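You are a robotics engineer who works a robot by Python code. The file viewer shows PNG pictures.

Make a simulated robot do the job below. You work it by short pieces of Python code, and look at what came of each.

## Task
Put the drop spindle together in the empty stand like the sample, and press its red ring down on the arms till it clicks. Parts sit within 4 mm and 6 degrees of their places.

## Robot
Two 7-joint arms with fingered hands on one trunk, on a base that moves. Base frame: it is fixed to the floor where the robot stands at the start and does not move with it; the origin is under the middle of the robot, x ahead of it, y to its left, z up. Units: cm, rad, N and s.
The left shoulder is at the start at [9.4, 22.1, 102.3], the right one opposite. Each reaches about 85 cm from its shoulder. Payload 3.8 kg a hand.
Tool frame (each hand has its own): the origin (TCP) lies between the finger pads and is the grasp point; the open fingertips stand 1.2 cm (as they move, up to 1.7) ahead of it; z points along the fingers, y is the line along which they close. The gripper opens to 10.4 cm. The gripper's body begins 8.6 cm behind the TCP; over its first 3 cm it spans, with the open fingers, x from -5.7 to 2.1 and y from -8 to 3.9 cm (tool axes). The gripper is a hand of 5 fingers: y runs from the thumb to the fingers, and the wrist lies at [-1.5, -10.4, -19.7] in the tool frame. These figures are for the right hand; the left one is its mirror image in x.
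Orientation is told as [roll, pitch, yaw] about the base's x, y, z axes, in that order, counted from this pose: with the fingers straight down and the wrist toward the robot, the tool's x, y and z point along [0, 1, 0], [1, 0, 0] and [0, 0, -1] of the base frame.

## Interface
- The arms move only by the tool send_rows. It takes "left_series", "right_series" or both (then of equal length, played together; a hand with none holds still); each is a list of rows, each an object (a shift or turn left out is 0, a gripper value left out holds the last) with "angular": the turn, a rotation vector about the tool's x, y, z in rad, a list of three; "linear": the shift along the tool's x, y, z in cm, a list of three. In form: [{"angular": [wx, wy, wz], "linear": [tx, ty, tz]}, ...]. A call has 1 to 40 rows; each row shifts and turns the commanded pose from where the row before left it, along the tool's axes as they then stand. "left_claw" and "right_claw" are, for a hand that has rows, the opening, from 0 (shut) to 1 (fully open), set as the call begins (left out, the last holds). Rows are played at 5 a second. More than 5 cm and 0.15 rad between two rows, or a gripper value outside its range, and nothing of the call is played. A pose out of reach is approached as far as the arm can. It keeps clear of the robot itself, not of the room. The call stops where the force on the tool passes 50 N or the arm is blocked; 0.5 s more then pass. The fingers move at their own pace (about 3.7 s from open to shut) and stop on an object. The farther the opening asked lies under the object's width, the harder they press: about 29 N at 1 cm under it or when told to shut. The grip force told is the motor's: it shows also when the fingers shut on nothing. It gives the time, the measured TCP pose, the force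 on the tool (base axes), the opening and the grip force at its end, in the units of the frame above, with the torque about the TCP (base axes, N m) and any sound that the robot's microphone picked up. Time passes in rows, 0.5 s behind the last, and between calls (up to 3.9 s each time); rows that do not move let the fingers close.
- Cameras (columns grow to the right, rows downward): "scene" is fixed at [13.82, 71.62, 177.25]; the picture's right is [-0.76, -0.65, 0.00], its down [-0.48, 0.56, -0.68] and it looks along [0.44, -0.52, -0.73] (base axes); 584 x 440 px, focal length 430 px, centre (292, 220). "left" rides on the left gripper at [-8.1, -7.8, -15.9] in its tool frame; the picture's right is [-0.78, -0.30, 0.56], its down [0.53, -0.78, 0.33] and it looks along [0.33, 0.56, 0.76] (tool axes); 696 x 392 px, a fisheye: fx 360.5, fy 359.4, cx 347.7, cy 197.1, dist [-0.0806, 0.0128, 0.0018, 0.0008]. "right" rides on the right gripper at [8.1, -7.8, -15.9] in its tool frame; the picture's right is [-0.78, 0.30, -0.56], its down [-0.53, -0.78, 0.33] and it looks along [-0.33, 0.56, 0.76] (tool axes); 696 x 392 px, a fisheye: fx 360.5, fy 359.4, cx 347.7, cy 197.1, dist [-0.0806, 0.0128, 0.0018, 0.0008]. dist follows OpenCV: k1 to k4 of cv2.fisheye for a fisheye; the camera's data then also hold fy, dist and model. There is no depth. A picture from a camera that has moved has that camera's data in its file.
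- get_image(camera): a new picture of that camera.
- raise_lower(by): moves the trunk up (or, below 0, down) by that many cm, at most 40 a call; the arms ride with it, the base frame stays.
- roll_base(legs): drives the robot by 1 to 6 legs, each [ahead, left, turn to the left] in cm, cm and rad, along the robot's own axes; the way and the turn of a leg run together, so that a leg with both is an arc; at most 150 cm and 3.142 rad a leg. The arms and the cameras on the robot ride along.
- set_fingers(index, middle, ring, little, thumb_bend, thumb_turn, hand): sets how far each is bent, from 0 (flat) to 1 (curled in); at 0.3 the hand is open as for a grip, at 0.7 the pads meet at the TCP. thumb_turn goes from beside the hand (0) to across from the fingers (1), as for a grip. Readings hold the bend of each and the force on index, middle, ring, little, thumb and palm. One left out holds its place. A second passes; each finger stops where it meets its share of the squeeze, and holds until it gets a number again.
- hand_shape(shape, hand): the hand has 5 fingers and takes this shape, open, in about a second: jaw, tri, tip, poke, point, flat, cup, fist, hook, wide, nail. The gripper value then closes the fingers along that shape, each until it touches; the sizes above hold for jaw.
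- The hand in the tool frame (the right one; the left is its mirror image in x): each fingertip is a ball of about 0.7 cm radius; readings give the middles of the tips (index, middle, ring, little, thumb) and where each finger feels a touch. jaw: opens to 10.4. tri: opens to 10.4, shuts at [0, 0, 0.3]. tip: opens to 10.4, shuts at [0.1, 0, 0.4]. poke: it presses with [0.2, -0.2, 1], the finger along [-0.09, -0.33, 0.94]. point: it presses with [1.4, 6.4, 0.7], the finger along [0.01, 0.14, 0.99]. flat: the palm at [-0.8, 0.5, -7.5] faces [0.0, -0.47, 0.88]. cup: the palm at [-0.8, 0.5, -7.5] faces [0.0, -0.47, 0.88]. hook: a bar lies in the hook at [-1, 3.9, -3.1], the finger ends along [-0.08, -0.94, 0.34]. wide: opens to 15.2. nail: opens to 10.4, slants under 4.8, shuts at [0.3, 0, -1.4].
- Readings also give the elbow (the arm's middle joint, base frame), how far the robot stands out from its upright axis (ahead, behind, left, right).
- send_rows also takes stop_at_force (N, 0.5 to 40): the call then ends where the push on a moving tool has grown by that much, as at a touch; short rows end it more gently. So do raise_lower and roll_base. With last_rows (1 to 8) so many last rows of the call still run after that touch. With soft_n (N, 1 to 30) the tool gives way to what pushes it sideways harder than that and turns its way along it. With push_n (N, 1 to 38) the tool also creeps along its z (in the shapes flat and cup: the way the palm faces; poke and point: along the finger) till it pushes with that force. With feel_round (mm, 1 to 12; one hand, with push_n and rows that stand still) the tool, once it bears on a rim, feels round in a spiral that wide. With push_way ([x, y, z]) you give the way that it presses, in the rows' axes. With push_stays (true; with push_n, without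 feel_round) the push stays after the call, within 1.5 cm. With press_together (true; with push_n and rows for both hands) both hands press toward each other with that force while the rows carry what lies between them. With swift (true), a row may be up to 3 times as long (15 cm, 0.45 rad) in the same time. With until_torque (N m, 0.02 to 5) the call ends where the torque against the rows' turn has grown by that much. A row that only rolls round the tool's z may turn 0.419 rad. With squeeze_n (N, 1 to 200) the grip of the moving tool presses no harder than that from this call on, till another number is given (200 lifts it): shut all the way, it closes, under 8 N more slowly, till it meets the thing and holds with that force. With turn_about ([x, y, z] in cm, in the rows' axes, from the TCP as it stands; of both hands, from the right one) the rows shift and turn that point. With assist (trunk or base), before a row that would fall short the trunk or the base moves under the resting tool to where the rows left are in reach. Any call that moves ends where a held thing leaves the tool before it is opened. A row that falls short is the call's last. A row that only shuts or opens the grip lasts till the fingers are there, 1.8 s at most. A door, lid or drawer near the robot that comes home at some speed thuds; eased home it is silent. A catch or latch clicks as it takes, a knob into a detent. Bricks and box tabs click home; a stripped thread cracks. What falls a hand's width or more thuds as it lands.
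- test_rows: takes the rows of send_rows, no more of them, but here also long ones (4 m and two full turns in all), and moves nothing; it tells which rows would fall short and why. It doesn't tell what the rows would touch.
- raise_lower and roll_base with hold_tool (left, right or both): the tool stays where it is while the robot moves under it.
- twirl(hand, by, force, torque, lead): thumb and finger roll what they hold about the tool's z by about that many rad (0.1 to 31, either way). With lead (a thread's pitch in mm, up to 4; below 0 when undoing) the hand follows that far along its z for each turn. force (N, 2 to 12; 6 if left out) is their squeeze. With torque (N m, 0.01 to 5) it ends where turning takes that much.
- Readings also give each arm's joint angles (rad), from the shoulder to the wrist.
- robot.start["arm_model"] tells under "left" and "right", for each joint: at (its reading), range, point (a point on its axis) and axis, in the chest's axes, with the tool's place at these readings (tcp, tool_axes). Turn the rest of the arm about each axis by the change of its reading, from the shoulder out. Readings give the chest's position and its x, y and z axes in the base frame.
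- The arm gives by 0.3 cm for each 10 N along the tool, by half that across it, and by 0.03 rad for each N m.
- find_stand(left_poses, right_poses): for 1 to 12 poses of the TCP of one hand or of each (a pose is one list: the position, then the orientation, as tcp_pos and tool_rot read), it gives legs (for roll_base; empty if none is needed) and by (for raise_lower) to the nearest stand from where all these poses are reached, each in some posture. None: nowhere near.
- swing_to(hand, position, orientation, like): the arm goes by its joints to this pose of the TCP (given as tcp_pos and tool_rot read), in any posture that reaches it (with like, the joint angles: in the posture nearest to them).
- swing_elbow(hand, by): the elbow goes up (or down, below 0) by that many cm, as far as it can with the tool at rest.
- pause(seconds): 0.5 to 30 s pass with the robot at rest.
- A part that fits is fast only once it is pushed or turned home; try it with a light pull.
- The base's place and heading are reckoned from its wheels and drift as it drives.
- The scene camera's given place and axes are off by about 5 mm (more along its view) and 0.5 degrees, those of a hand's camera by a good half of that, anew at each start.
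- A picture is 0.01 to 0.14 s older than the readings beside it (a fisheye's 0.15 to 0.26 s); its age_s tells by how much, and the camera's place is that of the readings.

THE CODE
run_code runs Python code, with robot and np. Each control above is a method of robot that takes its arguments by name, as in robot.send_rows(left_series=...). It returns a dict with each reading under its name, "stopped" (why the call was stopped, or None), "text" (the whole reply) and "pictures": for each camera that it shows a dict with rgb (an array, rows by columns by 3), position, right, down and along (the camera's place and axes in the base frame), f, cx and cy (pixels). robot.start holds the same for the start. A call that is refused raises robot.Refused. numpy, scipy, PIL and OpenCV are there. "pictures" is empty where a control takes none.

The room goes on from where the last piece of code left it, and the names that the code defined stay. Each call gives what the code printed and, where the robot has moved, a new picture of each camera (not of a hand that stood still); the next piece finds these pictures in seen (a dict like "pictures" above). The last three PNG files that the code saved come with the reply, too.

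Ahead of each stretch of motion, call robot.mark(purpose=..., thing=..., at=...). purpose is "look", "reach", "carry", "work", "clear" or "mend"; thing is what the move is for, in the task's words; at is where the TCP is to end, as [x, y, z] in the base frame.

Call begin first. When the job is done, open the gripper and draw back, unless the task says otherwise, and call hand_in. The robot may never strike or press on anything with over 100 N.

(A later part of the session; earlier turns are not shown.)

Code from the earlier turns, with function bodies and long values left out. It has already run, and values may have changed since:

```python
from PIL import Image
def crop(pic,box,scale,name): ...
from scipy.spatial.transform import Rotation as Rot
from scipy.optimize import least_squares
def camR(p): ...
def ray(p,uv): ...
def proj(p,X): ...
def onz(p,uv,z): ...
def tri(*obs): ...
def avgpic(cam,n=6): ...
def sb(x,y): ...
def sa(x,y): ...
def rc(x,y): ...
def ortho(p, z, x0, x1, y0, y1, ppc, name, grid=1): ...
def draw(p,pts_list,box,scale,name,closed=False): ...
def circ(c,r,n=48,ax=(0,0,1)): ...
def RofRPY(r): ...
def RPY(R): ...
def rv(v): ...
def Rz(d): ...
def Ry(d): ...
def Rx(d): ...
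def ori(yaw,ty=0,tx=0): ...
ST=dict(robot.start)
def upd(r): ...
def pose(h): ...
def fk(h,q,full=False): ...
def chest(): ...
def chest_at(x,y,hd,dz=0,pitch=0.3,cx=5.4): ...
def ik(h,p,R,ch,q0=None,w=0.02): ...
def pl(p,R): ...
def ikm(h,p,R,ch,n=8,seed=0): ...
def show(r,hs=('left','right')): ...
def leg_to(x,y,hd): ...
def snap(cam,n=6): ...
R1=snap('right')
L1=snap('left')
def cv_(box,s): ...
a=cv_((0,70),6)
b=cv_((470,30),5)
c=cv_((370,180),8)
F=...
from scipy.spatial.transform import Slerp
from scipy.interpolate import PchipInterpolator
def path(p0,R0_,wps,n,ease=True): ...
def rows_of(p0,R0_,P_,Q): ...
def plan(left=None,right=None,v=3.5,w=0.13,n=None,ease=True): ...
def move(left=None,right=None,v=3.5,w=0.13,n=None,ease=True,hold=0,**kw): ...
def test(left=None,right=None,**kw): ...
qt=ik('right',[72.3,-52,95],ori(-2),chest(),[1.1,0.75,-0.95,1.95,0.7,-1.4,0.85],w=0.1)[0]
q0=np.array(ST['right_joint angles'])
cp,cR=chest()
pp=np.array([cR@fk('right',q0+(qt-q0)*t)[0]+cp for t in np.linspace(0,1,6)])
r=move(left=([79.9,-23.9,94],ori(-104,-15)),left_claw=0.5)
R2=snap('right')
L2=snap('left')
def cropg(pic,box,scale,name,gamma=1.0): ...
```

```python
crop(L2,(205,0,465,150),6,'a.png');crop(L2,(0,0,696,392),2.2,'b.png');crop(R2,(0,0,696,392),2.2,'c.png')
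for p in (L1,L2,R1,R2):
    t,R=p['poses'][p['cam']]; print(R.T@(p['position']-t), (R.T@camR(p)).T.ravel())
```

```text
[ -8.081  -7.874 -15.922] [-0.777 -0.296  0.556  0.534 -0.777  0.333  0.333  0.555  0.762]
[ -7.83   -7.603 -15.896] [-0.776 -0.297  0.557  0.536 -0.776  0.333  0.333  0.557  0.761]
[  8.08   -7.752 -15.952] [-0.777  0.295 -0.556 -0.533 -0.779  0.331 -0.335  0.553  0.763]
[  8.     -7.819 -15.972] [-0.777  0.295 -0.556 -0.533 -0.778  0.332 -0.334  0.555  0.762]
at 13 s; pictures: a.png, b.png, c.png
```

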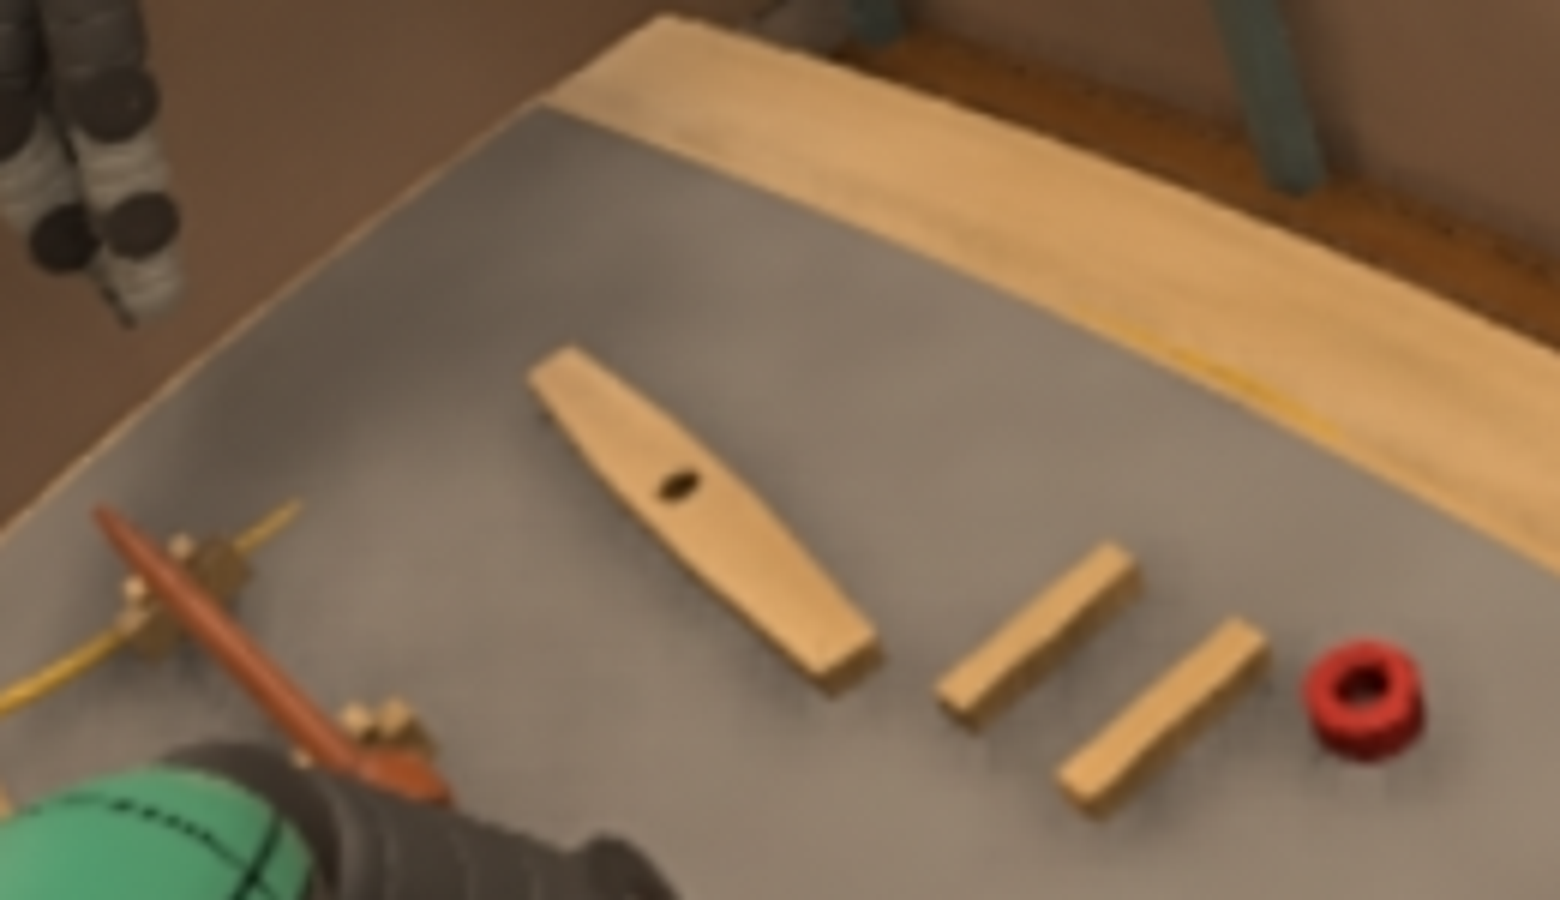

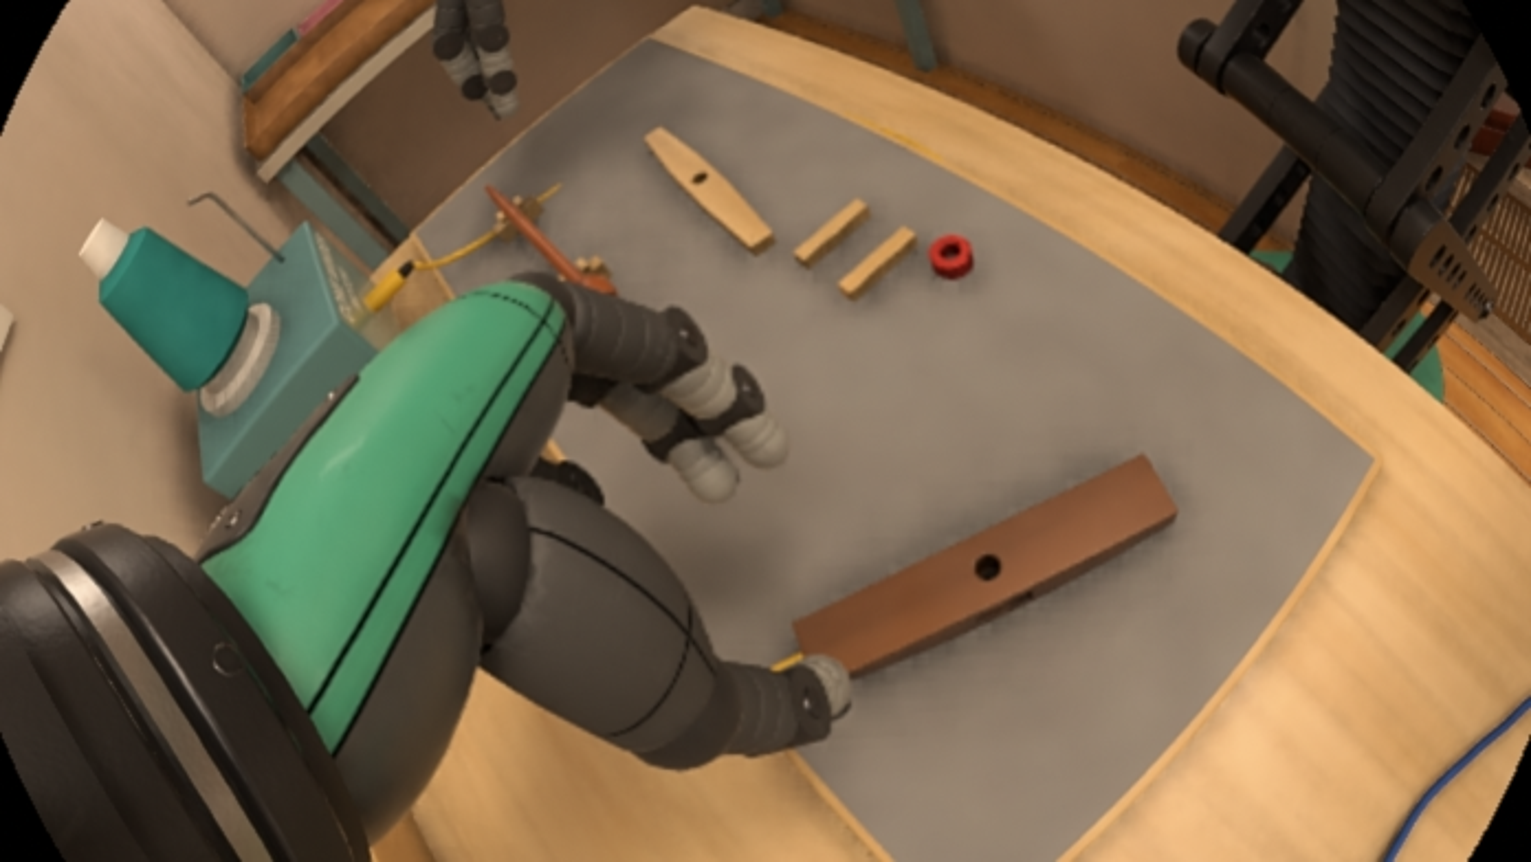

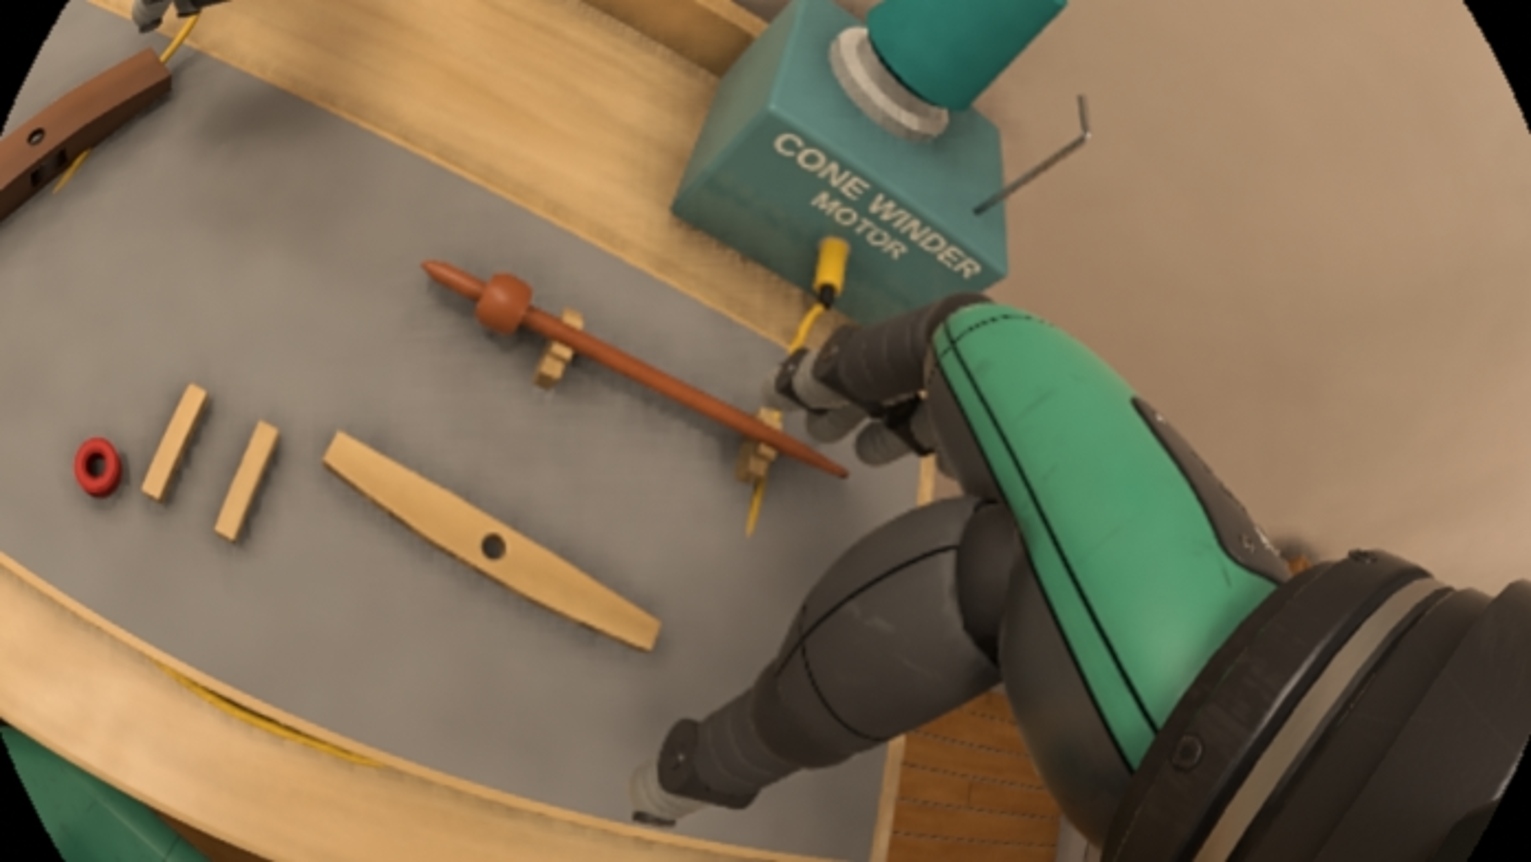

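```python
def orth(M):
    u,_,v=np.linalg.svd(M); return u@v
MNT={'left':(np.array([-8.07,-7.8,-15.92]),orth(np.array([[-0.7765,-0.296,0.5565],[0.534,-0.777,0.3325],[0.3335,0.5555,0.7615]]).T)),
     'right':(np.array([8.07,-7.8,-15.92]),orth(np.array([[-0.7765,0.296,-0.5565],[-0.534,-0.777,0.3325],[-0.3335,0.5555,0.7615]]).T))}
def toolpose(p):
    # mean of the TCP reading and the pose that follows from the camera's data
    h=p['cam']; t,R=p['poses'][h]; mt,mR=MNT[h]
    R2_=orth(camR(p))@mR.T; Rm=orth(R+R2_); t2=p['position']-Rm@mt
    return (t+t2)/2,Rm
CAL={'left':np.zeros(7),'right':np.zeros(7)}
def mk(p,t,R,cal):
    mt,mR=MNT[p['cam']]; C=R@mR@rv(cal[3:6]); q=dict(p)
    q.update(position=t+R@(mt+cal[:3]),right=C[:,0],down=C[:,1],along=C[:,2],f=p['f']*(1+cal[6]),fy=p['fy']*(1+cal[6]),tool=(t,R)); return q
def fix(p,cal=None,d=None):
    t,R=toolpose(p); cal=CAL[p['cam']] if cal is None else cal
    d=p.get('d',np.zeros(6)) if d is None else d
    return mk(p,t+d[:3],rv(d[3:])@R,cal)
def intool(p,cal=None): return mk(p,np.zeros(3),np.eye(3),CAL[p['cam']] if cal is None else cal)
V={'L1':L1,'R1':R1,'L2':L2,'R2':R2}
OB={k:[('R1' if p is R1 else 'L1',uv) for p,uv in v] for k,v in F.items()}
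d=cv_((20,100),4);e=cv_((205,0),6);f_=cv_((0,0),10);g=cv_((350,195),7);w2=cv_((0,0),2.2)
def add(k,*o): OB.setdefault(k,[]).extend(o)
add('thin_hole',('R2',d(818,594)),('L2',e(679,486)))
add('thin_LF',('R2',d(537,381)),('L2',e(820,678)));add('thin_LN',('R2',d(505,437)),('L2',e(878,634)))
add('thin_RF',('R2',d(1124,735)),('L2',e(525,377)));add('thin_RN',('R2',d(1104,786)),('L2',e(572,343)))
add('sh_bot',('R2',d(686,80)));add('sh_tip',('R2',d(1462,465)),('L2',e(97,509)));add('bulb',('R2',d(837,152)))
add('ring',('R2',d(94,444)),('L2',e(1361,685)));add('stick1',('R2',d(237,402)),('L2',e(1164,708)));add('stick2',('R2',d(368,474)),('L2',e(1037,625)))
add('thick_hole',('L1',c(401,598)),('R2',f_(164,621)),('L2',g(694,441)))
add('thick_FL',('L1',c(222,300)),('R2',f_(686,212)));add('thick_FR',('L1',c(345,232)),('R2',f_(778,340)),('L2',g(72,618)))
add('thick_NR',('L1',c(620,935)),('L2',g(1189,77)));add('thick_NL',('L1',c(490,1000)),('L2',g(1300,258)))
add('tray_NL',('L1',(442.5,373.5)),('L2',w2(1374,459)));add('tray_NR',('L1',(664,79.5)),('L2',e(541,105)),('R1',(224.5,257.5)))
add('cab1',('L1',b(538,232)),('R1',a(1081,487)),('R2',d(1282,576)),('L2',e(302,502)))
add('cab2',('L1',c(548,583)),('R2',f_(243,882)))
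TIPOB=[('L2',0,w2(763,443)),('L2',1,w2(714,477)),('L2',4,w2(824,682))]
def BA(verbose=True):
    names=list(OB); vn=list(V)
    X0=np.array([tri(*[(fix(V[v]),uv) for v,uv in OB[k]])[0] for k in names])
    def un(x): return {'left':x[:7],'right':x[7:14]},dict(zip(vn,x[14:14+6*len(vn)].reshape(-1,6))),x[14+6*len(vn):].reshape(-1,3)
    def res(x):
        cal,dv,X=un(x); cams={v:fix(V[v],cal[V[v]['cam']],dv[v]) for v in vn}; o=[]
        for k,Xi in zip(names,X):
            for v,uv in OB[k]: o.append((proj(cams[v],Xi)-uv)/(0.25 if 'hole' in k else 0.5))
        for v,i,uv in TIPOB:
            h=V[v]['cam']; o.append((proj(intool(V[v],cal[h]),V[v]['tips'][h][i])-uv)/1.2)
        for h in cal: o.append(cal[h]/[.2,.2,.2,.005,.005,.005,.006])
        for v in vn: o.append(dv[v]/[.06,.06,.06,.0012,.0012,.0012])
        Z=dict(zip(names,X))
        for k in ('thin_LF','thin_LN','thin_RF','thin_RN'): o.append([(Z[k][2]-Z['thin_hole'][2])/0.02])
        o.append([(Z['tray_NL'][2]-Z['tray_NR'][2])/0.03,(Z['stick1'][2]-Z['stick2'][2])/.02])
        return np.concatenate(o)
    s=least_squares(res,np.r_[CAL['left'],CAL['right'],np.zeros(6*len(vn)),X0.ravel()],loss='soft_l1',x_scale='jac')
    cal,dv,X=un(s.x); CAL.update(cal)
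    for v in vn: V[v]['d']=dv[v]
    if verbose:
        print(s.cost,cal);print(dv)
        for k,Xi in zip(names,X): print(k,Xi,[(v,(proj(fix(V[v]),Xi)-uv).round(1).tolist()) for v,uv in OB[k]])
        print([proj(intool(V[v]),V[v]['tips'][V[v]['cam']][i])-uv for v,i,uv in TIPOB])
    return dict(zip(names,X))
PT=BA()
```

```text
17.188561252059795 {'left': array([ 0.062, -0.278,  0.444, -0.003, -0.005, -0.   ,  0.003]), 'right': array([-0.055, -0.002, -0.068, -0.   , -0.   ,  0.001, -0.003])}
{'L1': array([ 0.02 ,  0.   ,  0.05 ,  0.   , -0.   , -0.001]), 'R1': array([-0.004,  0.061,  0.02 ,  0.001, -0.   ,  0.   ]), 'L2': array([-0.028,  0.003, -0.065,  0.   , -0.   ,  0.001]), 'R2': array([ 0.01 , -0.073, -0.014, -0.001,  0.   , -0.   ])}
thin_hole [ 72.687 -47.168  86.479] [('R1', [0.0, -0.0]), ('L1', [-0.1, 0.2]), ('R2', [0.0, 0.2]), ('L2', [-0.1, 0.3])]
thin_LF [ 73.365 -40.7    86.474] [('R1', [-0.5, -0.0]), ('L1', [-0.2, -1.0]), ('R2', [-0.2, 0.1]), ('L2', [-0.2, -0.2])]
thin_LN [ 72.157 -40.716  86.478] [('R1', [-0.3, 0.2]), ('L1', [0.0, -0.0]), ('R2', [0.0, -0.1]), ('L2', [-0.1, 0.0])]
thin_RF [ 73.118 -53.659  86.474] [('R1', [-0.0, -0.2]), ('L1', [0.3, 0.0]), ('R2', [0.1, -0.2]), ('L2', [0.1, -0.5])]
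thin_RN [ 71.964 -53.623  86.479] [('R1', [0.0, -0.2]), ('L1', [0.1, 0.0]), ('R2', [-0.1, 0.1]), ('L2', [-0.1, 0.1])]
sh_bot [ 79.908 -39.987  87.302] [('R1', [-0.1, -0.2]), ('L1', [0.0, 0.1]), ('R2', [0.1, 0.1])]
sh_tip [ 82.233 -58.855  87.386] [('R1', [0.1, 0.0]), ('L1', [0.2, 0.2]), ('R2', [0.1, -0.3]), ('L2', [0.1, 0.0])]
bulb [ 80.339 -43.384  87.39 ] [('R1', [0.1, 0.0]), ('L1', [0.1, -0.0]), ('R2', [-0.1, -0.1])]
ring [ 67.507 -33.75   86.627] [('R1', [0.1, -0.1]), ('L1', [-0.1, -0.1]), ('R2', [0.0, 0.1]), ('L2', [0.2, -0.0])]
stick1 [ 69.836 -35.816  86.408] [('R1', [0.0, 0.2]), ('L1', [0.2, 0.1]), ('R2', [-0.0, -0.2]), ('L2', [-0.0, 0.0])]
stick2 [ 70.177 -38.788  86.408] [('R1', [-0.1, -0.0]), ('L1', [0.2, -0.2]), ('R2', [0.0, -0.1]), ('L2', [0.2, 0.0])]
thick_hole [ 75.005 -22.392  87.542] [('L1', [0.1, -0.1]), ('R2', [0.1, -0.1]), ('L2', [0.1, -0.0])]
thick_FL [ 81.582 -22.778  87.072] [('L1', [-0.2, -0.2]), ('R2', [-0.1, 0.1])]
thick_FR [ 80.968 -25.102  87.092] [('L1', [-0.4, -0.2]), ('R2', [0.1, 0.1]), ('L2', [0.2, -0.1])]
thick_NR [ 68.483 -22.024  87.073] [('L1', [-0.0, 0.2]), ('L2', [-0.1, -0.0])]
thick_NL [ 68.975 -19.766  87.007] [('L1', [-0.1, 0.4]), ('L2', [-0.2, -0.0])]
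tray_NL [ 61.009 -15.749  85.548] [('L1', [-0.2, 0.1]), ('L2', [-0.1, -0.1])]
tray_NR [ 67.361 -66.303  85.549] [('L1', [-0.0, -0.1]), ('L2', [-0.4, 0.2]), ('R1', [-0.3, 0.4])]
cab1 [ 78.384 -56.268  85.53 ] [('L1', [0.0, -0.1]), ('R1', [0.2, -0.1]), ('R2', [0.0, -0.1]), ('L2', [0.7, -0.0])]
cab2 [ 74.335 -24.09   85.731] [('L1', [-0.2, -0.2]), ('R2', [-0.1, 0.2])]
[array([ 1.35 , -1.155]), array([0.113, 1.272]), array([-1.134,  1.074])]
at 13 s; pictures: none, as the robot has not moved
```

```python
def onplane(p,uv,p0,n):
    o,d_=ray(p,uv); return o+d_*((np.array(p0)-o)@n)/(d_@n)
ua=(PT['thick_FL']+PT['thick_FR']-PT['thick_NL']-PT['thick_NR']);ua[2]=0;ua/=np.linalg.norm(ua);va=np.cross([0,0,1],ua)
print('thick dir',np.degrees(np.arctan2(ua[1],ua[0])))
C=PT['thick_hole']
for nm,uv in [('end top',(778,340)),('end bot',(778,405)),('slot',(138,797)),('slot',(298,672)),('slot',(305,730)),('slot',(150,857)),('bot',(0,1010)),('bot',(200,845)),('bot',(430,672)),('bot',(600,532)),('top',(0,868)),('top',(200,712)),('top',(390,568)),('top',(600,440))]:
    X=onplane(fix(R2),f_(*uv),C-1.2*va,va); print(nm,round((X-C)@ua,2),round(X[2],2))
for uv in [(820,678),(832,697),(878,634),(886,657)]: print(onplane(fix(L2),e(*uv),PT['thin_LF'],np.array([0,1.,0])))
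ortho(fix(R2),86.48,69,77,-55,-39,90,'a.png',1);
ortho(fix(R2),87.37,77,85,-60,-39,70,'b.png',1);
def ball(p,c,r): return circ(c,r,ax=np.array(c)-p['position'])
p=intool(L2);i1=draw(p,[ball(p,t,.7) for t in L2['tips']['left']],(270,130,420,390),4,None)
p=intool(R2);i2=draw(p,[ball(p,t,.7) for t in R2['tips']['right']],(270,130,420,390),4,None)
Image.fromarray(np.hstack([i1,i2])).save('c.png')
```

```text
thick dir -13.641647284828485
end top 6.44 87.09
end bot 6.44 86.21
slot -0.91 87.04
slot 0.93 87.04
slot 0.88 86.28
slot -0.96 86.24
bot -2.84 85.94
bot -0.44 85.9
bot 2.29 85.83
bot 4.33 86.08
top -2.38 87.51
top -0.12 87.45
top 2.03 87.47
top 4.39 87.27
[ 73.361 -40.7    86.439]
[ 73.342 -40.7    85.917]
[ 72.149 -40.7    86.484]
[ 72.21  -40.7    85.939]
at 13 s; pictures: a.png, b.png, c.png
```

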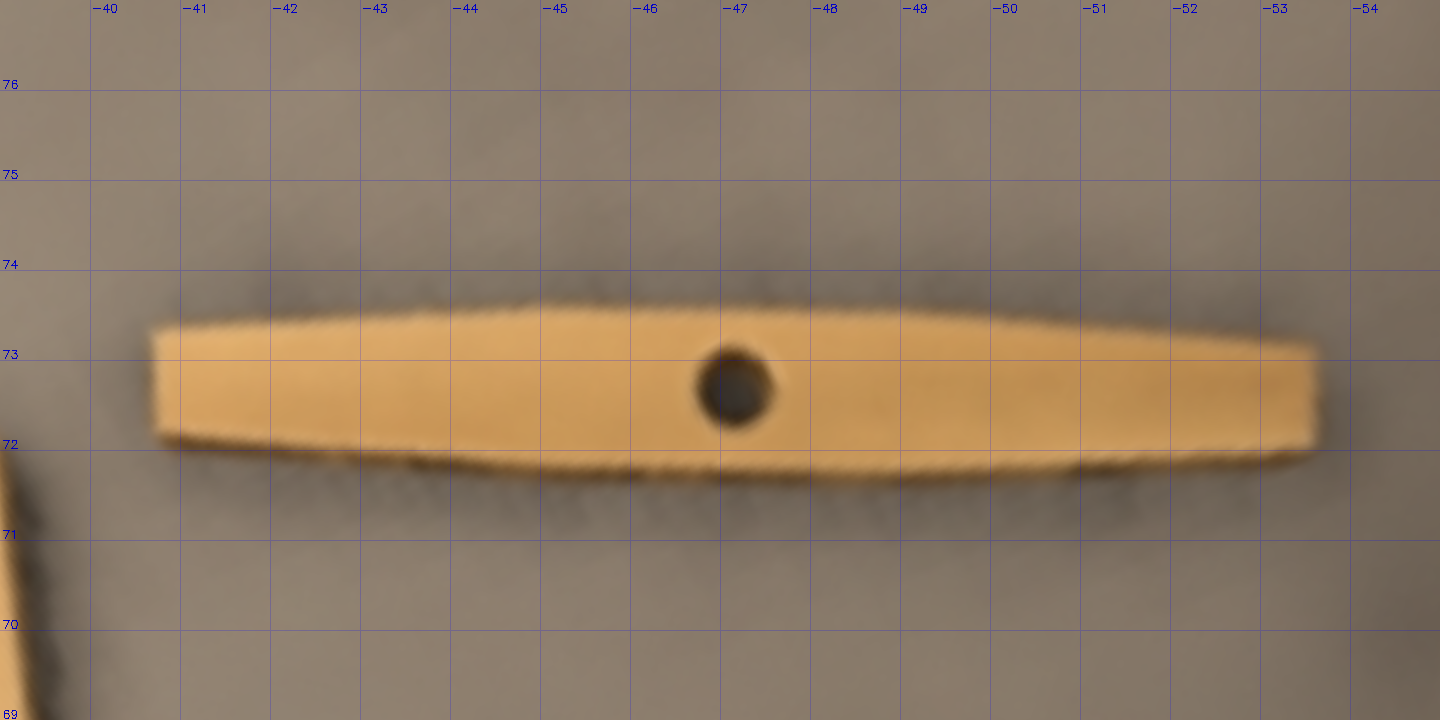

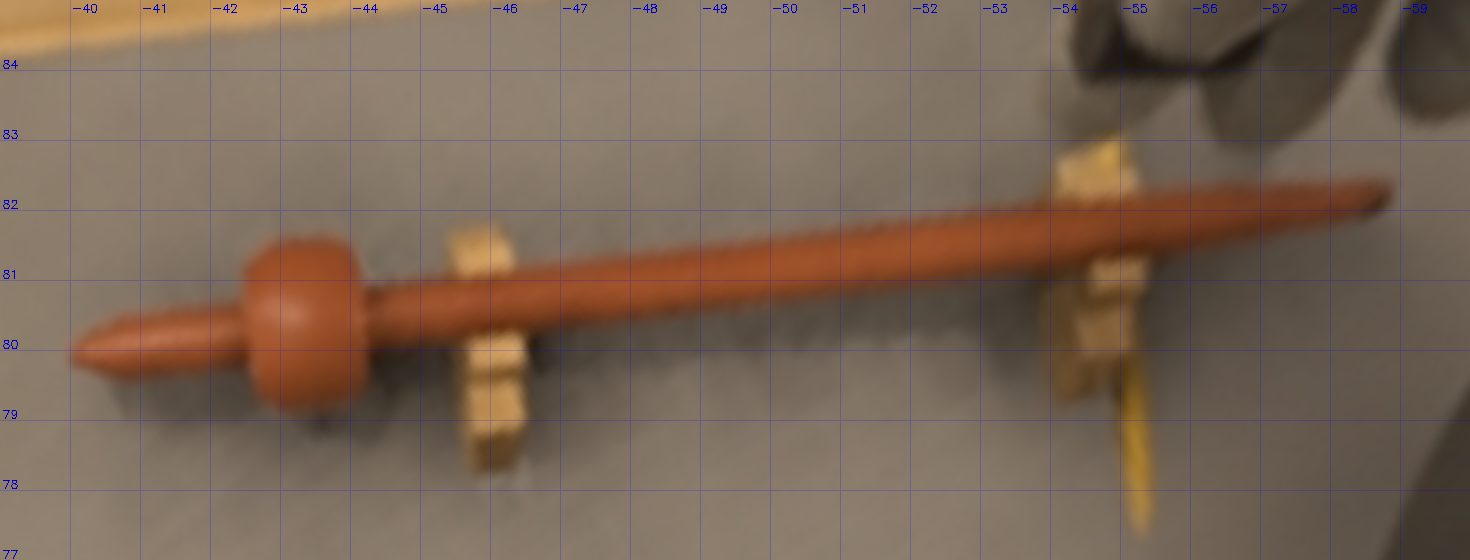

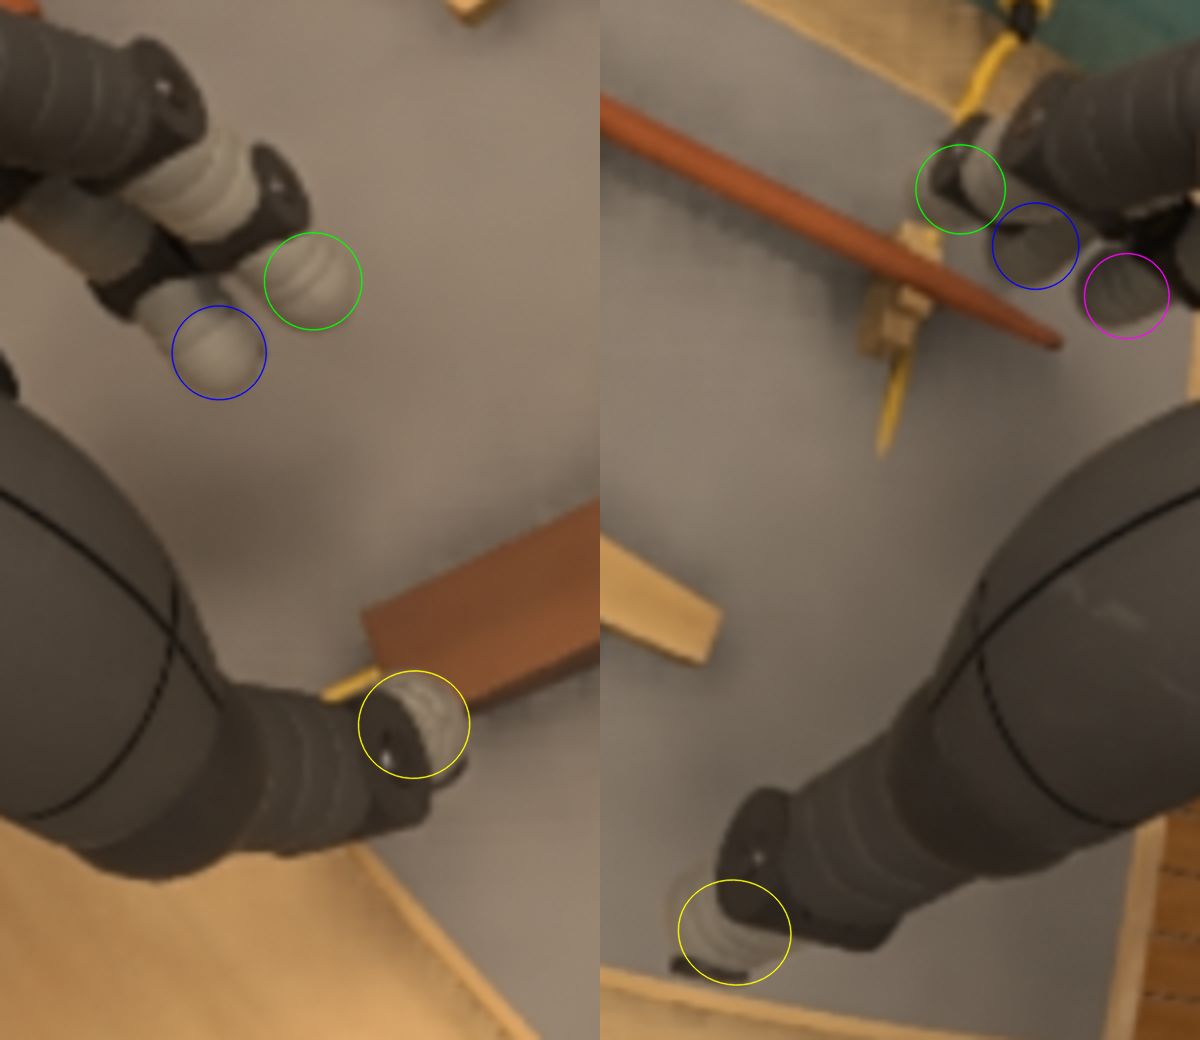

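```python
def crossposes(c,psiL,gL,tL,gR,tR=0):
    u=Rz(psiL)@np.array([0,1.,0]); v=Rz(psiL)@np.array([1.,0,0])
    return (np.array(c)+gL*u+[0,0,.6],ori(psiL,-tL)),(np.array(c)+gR*v+[0,0,.85],ori(psiL+90,tR))
for tL,gR in [(10,12.7),(10,7.5),(10,6.5),(10,5.1),(15,5.1)]:
    l,r_=crossposes([72,-33,92],-62,5.0,tL,gR)
    print(tL,gR,robot.test_rows(**plan(l,r_))['text'].split('left fingertips')[0])
```

```text
10 12.7 every row is in reach

10 7.5 every row is in reach

10 6.5 every row is in reach

10 5.1 every row is in reach

15 5.1 every row is in reach
at 13 s; pictures: scene
```

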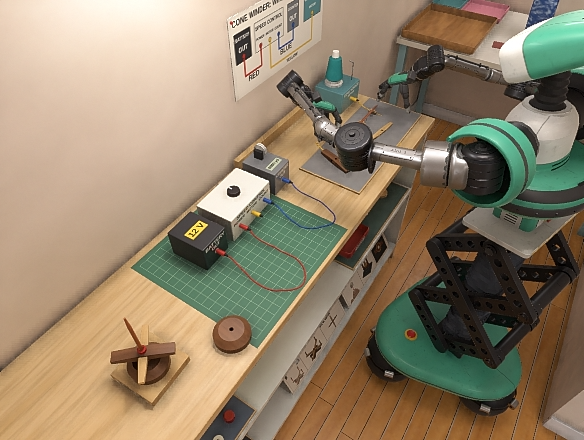

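```python
p=intool(L2);k=cv_((270,130),4)
for nm,uv,x in [('PIP',k(163,87),-1.9),('DIP',k(277,185),-1.7),('thumbIP',k(386,758),-0.9),('MCP',w2(535,320),-2.2)]:
    print(nm,onplane(p,uv,[x,0,0],np.array([1.,0,0])))
t,R=fix(R2)['tool']
for nm,uv in [('DIP',e(140,223)),('PIP',e(115,102)),('nail tip',e(133,326)),('nail root',e(97,272))]:
    X=onplane(fix(L2),uv,t+R@np.array([1.5 if 'IP' in nm else .8,0,0]),R[:,0]); print(nm,R.T@(X-t))
draw(fix(L2),[ball(fix(L2),t+R@R2['tips']['right'][0],.7)],(190,0,250,65),14,'a.png');
```

```text
PIP [-1.9    3.791 -4.018]
DIP [-1.7    3.625 -1.434]
thumbIP [-0.9   -4.284 -2.233]
MCP [-2.2    0.854 -9.112]
DIP [ 1.5    5.306 -1.061]
PIP [ 1.5    4.432 -3.359]
nail tip [0.8   6.526 0.914]
nail root [ 0.8    6.446 -0.476]
at 13 s; pictures: a.png
```

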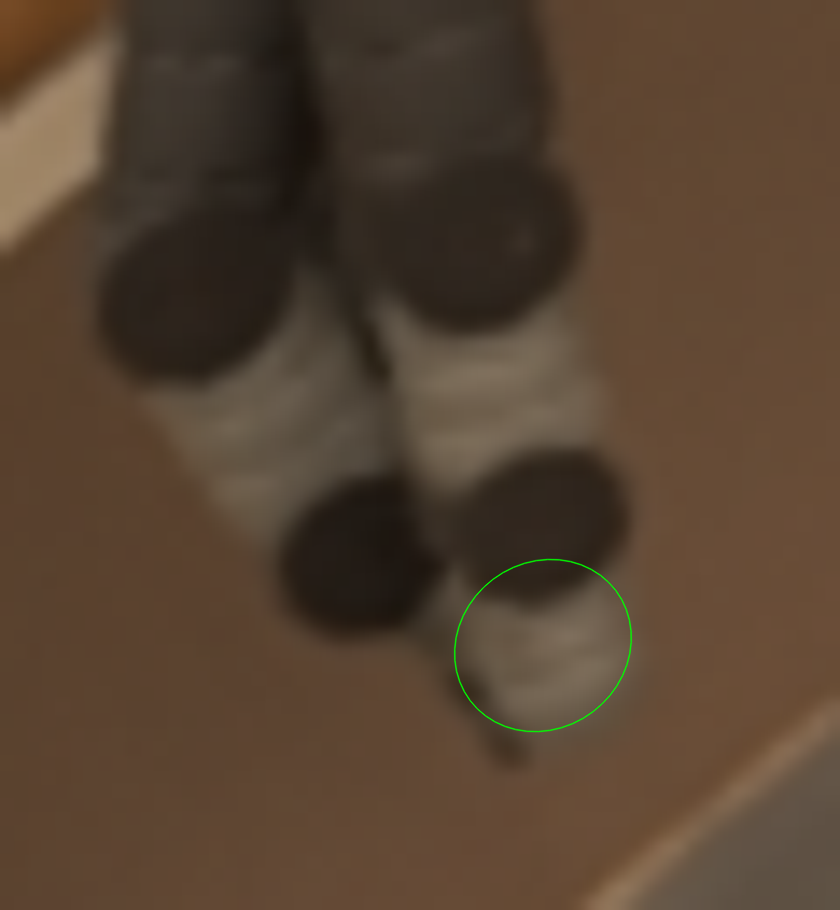

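```python
RL=ori(-103.64,-12); thumbL=np.r_[C[:2],87.0]+5.1*ua; pL=thumbL-RL@np.array([-0.05,0,0.35]); print(pL)
RR=ori(-1); pR=np.array([72.6,-52.25,87.0])
robot.mark(purpose='reach',thing='the thin light arm and the dark slotted arm',at=pR.tolist())
r=robot.hand_shape(shape='tri',hand='right');show(r,['right'])
r=move(left=(pL+[0,0,1.2],RL),right=(pR+[0,0,1.2],RR),left_claw=0.37,right_claw=0.27,n=12)
print(ST['left_fingertips'],ST['right_fingertips'])
r=robot.pause(seconds=0.5);show(r);print(ST['left_fingertips'],ST['right_fingertips'])
R3=snap('right');L3=snap('left')
def thick_model(T=None):
    prof=[(-6.5,.45),(-2.1,.8),(2.1,.8),(6.5,.45)]; Ls=[]
    for v in (-1.2,1.2):
        Ls.append(np.array([(u,v,h) for u,h in prof]+[(u,v,-h) for u,h in prof[::-1]]+[(-6.5,v,.45)]))
        Ls.append(np.array([(-.95,v,-.36),(.95,v,-.36),(.95,v,.36),(-.95,v,.36),(-.95,v,-.36)]))
    for u in (-6.5,6.5): Ls.append(np.array([(u,-1.2,.45),(u,1.2,.45)]))
    Ls.append(circ([0,0,.8],.44)); return Ls if T is None else [l@T[1].T+T[0] for l in Ls]
def thin_model(T=None):
    prof=[(-6.5,.6),(-2.1,.9),(2.1,.9),(6.5,.6)]; Ls=[]
    for z in (.3,-.3): Ls.append(np.array([(u,h,z) for u,h in prof]+[(u,-h,z) for u,h in prof[::-1]]+[(-6.5,.6,z)]))
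    Ls.append(circ([0,0,.3],.44)); return Ls if T is None else [l@T[1].T+T[0] for l in Ls]
Tk=(np.r_[C[:2],86.68],Rz(-13.64)); Tn=(np.r_[PT['thin_hole'][:2],86.18],Rz(89))
def tipballs(p):
    t,R=p['tool']; return [ball(p,t+R@p['tips'][p['cam']][i],.7) for i in (0,1,4)]
draw(fix(L3),thick_model(Tk)+tipballs(fix(L3)),(270,140,600,392),4,'a.png');draw(fix(R3),thin_model(Tn)+tipballs(fix(R3)),(100,140,430,392),4,'b.png');
```

```text
[ 80.08  -23.624  87.332]
t 14.0 stopped: None
right [72.37, -51.88, 95.02] [0.001, 0.0, -0.032] F [-0.8, 0.1, -0.7] T [0.02, -0.03, 0.01] w 10.19 gf 0.1 [0.0, 0.0, 0.1, 0.0, 0.0, 0.0]
t 17.0 stopped: None
left [80.21, -23.85, 88.46] [-0.205, -0.002, -1.815] F [0.8, 0.0, 0.0] T [0.0, 0.0, 0.05] w 3.96 gf 0.0 [0.0, 0.0, 0.0, 0.0, 0.1, 0.1]
right [72.53, -52.44, 88.14] [0.002, -0.001, -0.025] F [-0.1, -0.1, -0.8] T [-0.02, 0.03, -0.01] w 2.76 gf 0.1 [0.0, 0.0, 0.0, 0.0, 0.0, 0.0]
  >> left joints allow a turn about the tool's z of [0.175, -3.665]
  >> right joints allow a turn about the tool's z of [2.443, -2.793]
[[-0.95, 2.61, 0.38], [0.81, 2.63, 0.37], [2.47, -0.65, -5.5], [3.66, -0.83, -6.17], [0.05, -2.72, 0.32]] [[0.84, 2.1, 0.38], [-0.82, 2.02, 0.37], [-2.38, -0.67, -5.49], [-3.63, -0.8, -6.13], [0.01, -2.18, 0.28]]
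t 17.5 stopped: None
left [80.21, -23.83, 88.46] [-0.205, -0.002, -1.815] F [0.8, -0.1, 0.8] T [-0.03, -0.01, -0.01] w 3.96 gf 0.1 [0.0, 0.1, 0.0, 0.0, 0.1, 0.0]
right [72.54, -52.45, 88.16] [0.002, -0.003, -0.025] F [-0.3, 0.2, 0.1] T [-0.02, 0.02, 0.0] w 2.76 gf 0.1 [0.0, 0.1, 0.1, 0.1, 0.1, 0.0]
  >> left_mean force [0.04, -0.21, -0.03]
  >> right_mean force [0.13, 0.34, -0.32]
[[-0.95, 2.61, 0.38], [0.81, 2.63, 0.37], [2.47, -0.65, -5.5], [3.66, -0.83, -6.17], [0.05, -2.72, 0.32]] [[0.84, 2.1, 0.38], [-0.82, 2.02, 0.37], [-2.38, -0.67, -5.49], [-3.63, -0.8, -6.13], [0.01, -2.18, 0.28]]
at 18 s; pictures: scene, right, left, a.png, b.png
```

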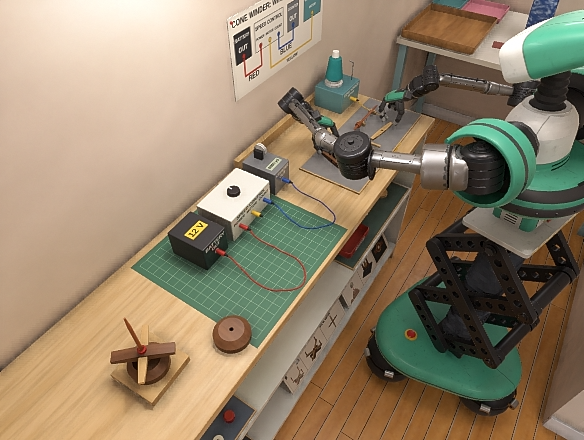

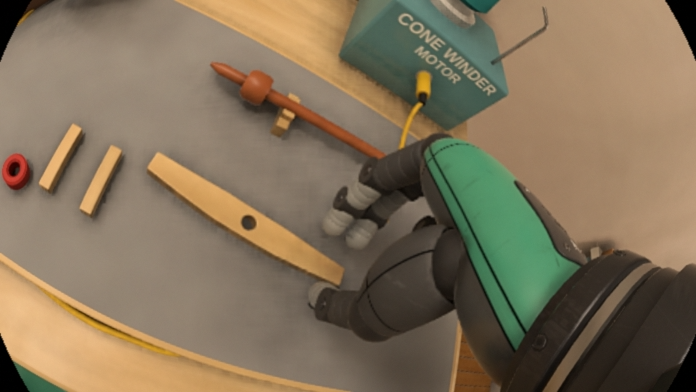

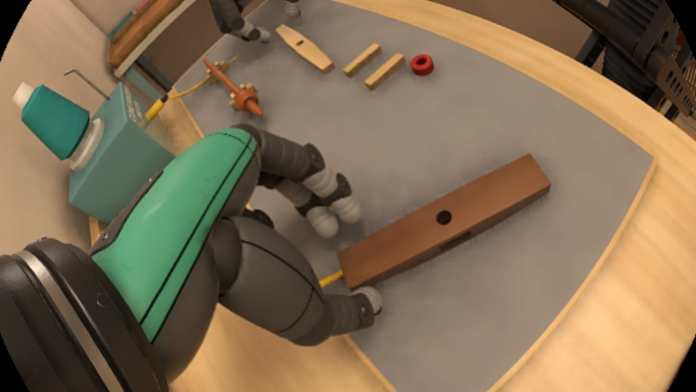

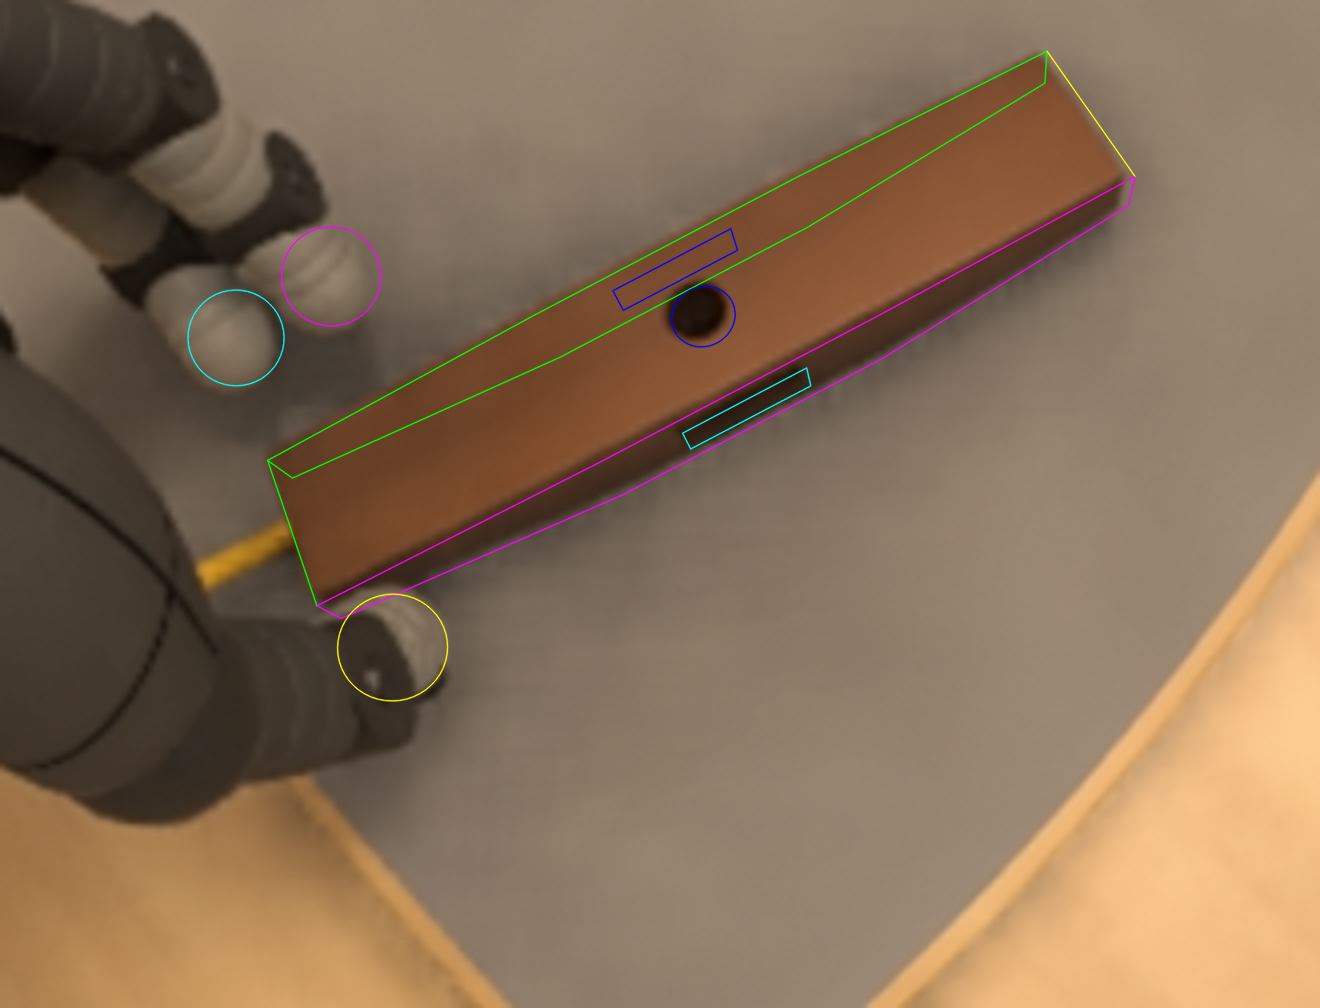

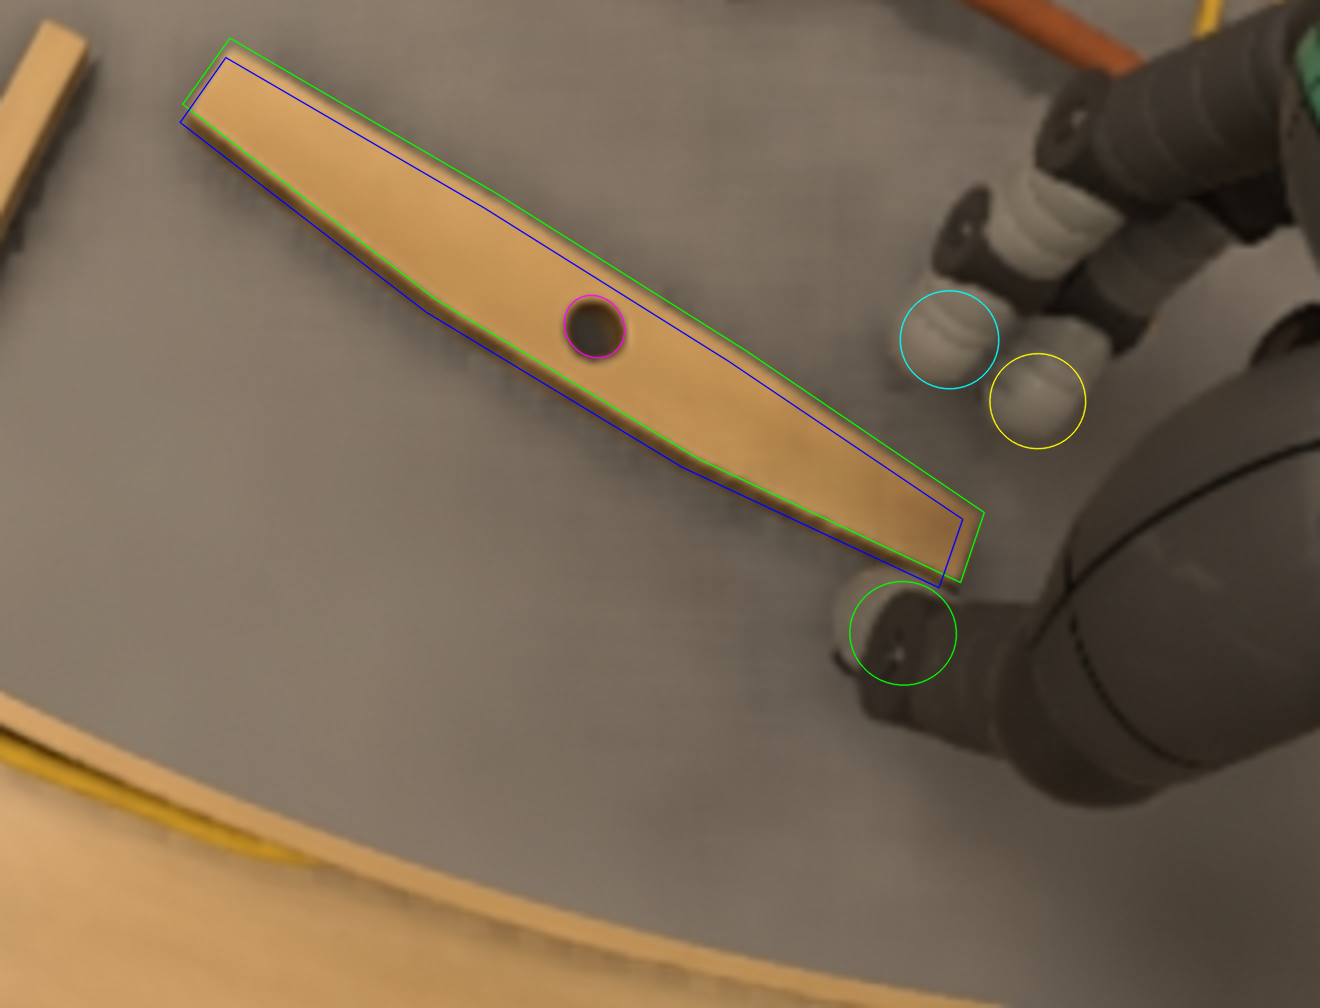

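```python
V.update(L3=L3,R3=R3)
k3=cv_((270,140),4);m3=cv_((100,140),4)
add('thick_hole',('L3',k3(697,311)));add('thick_NR',('L3',k3(1043,54)));add('thick_NL',('L3',k3(1127,178)));add('thick_FR',('L3',k3(267,458)));add('thick_FL',('L3',k3(316,597)))
add('thin_hole',('R3',m3(596,330)));add('thin_LF',('R3',m3(232,46)));add('thin_LN',('R3',m3(188,110)));add('thin_RF',('R3',m3(979,516)));add('thin_RN',('R3',m3(958,584)))
TIPOB+=[('L3',0,k3(329,282)),('L3',1,k3(235,343)),('L3',4,k3(393,641)),('R3',0,m3(939,338)),('R3',1,m3(1034,395)),('R3',4,m3(887,621))]
crop(R3,(0,50,330,230),4.5,'a.png');crop(L3,(190,0,450,130),6,'b.png')
```

```text
at 18 s; pictures: a.png, b.png
```

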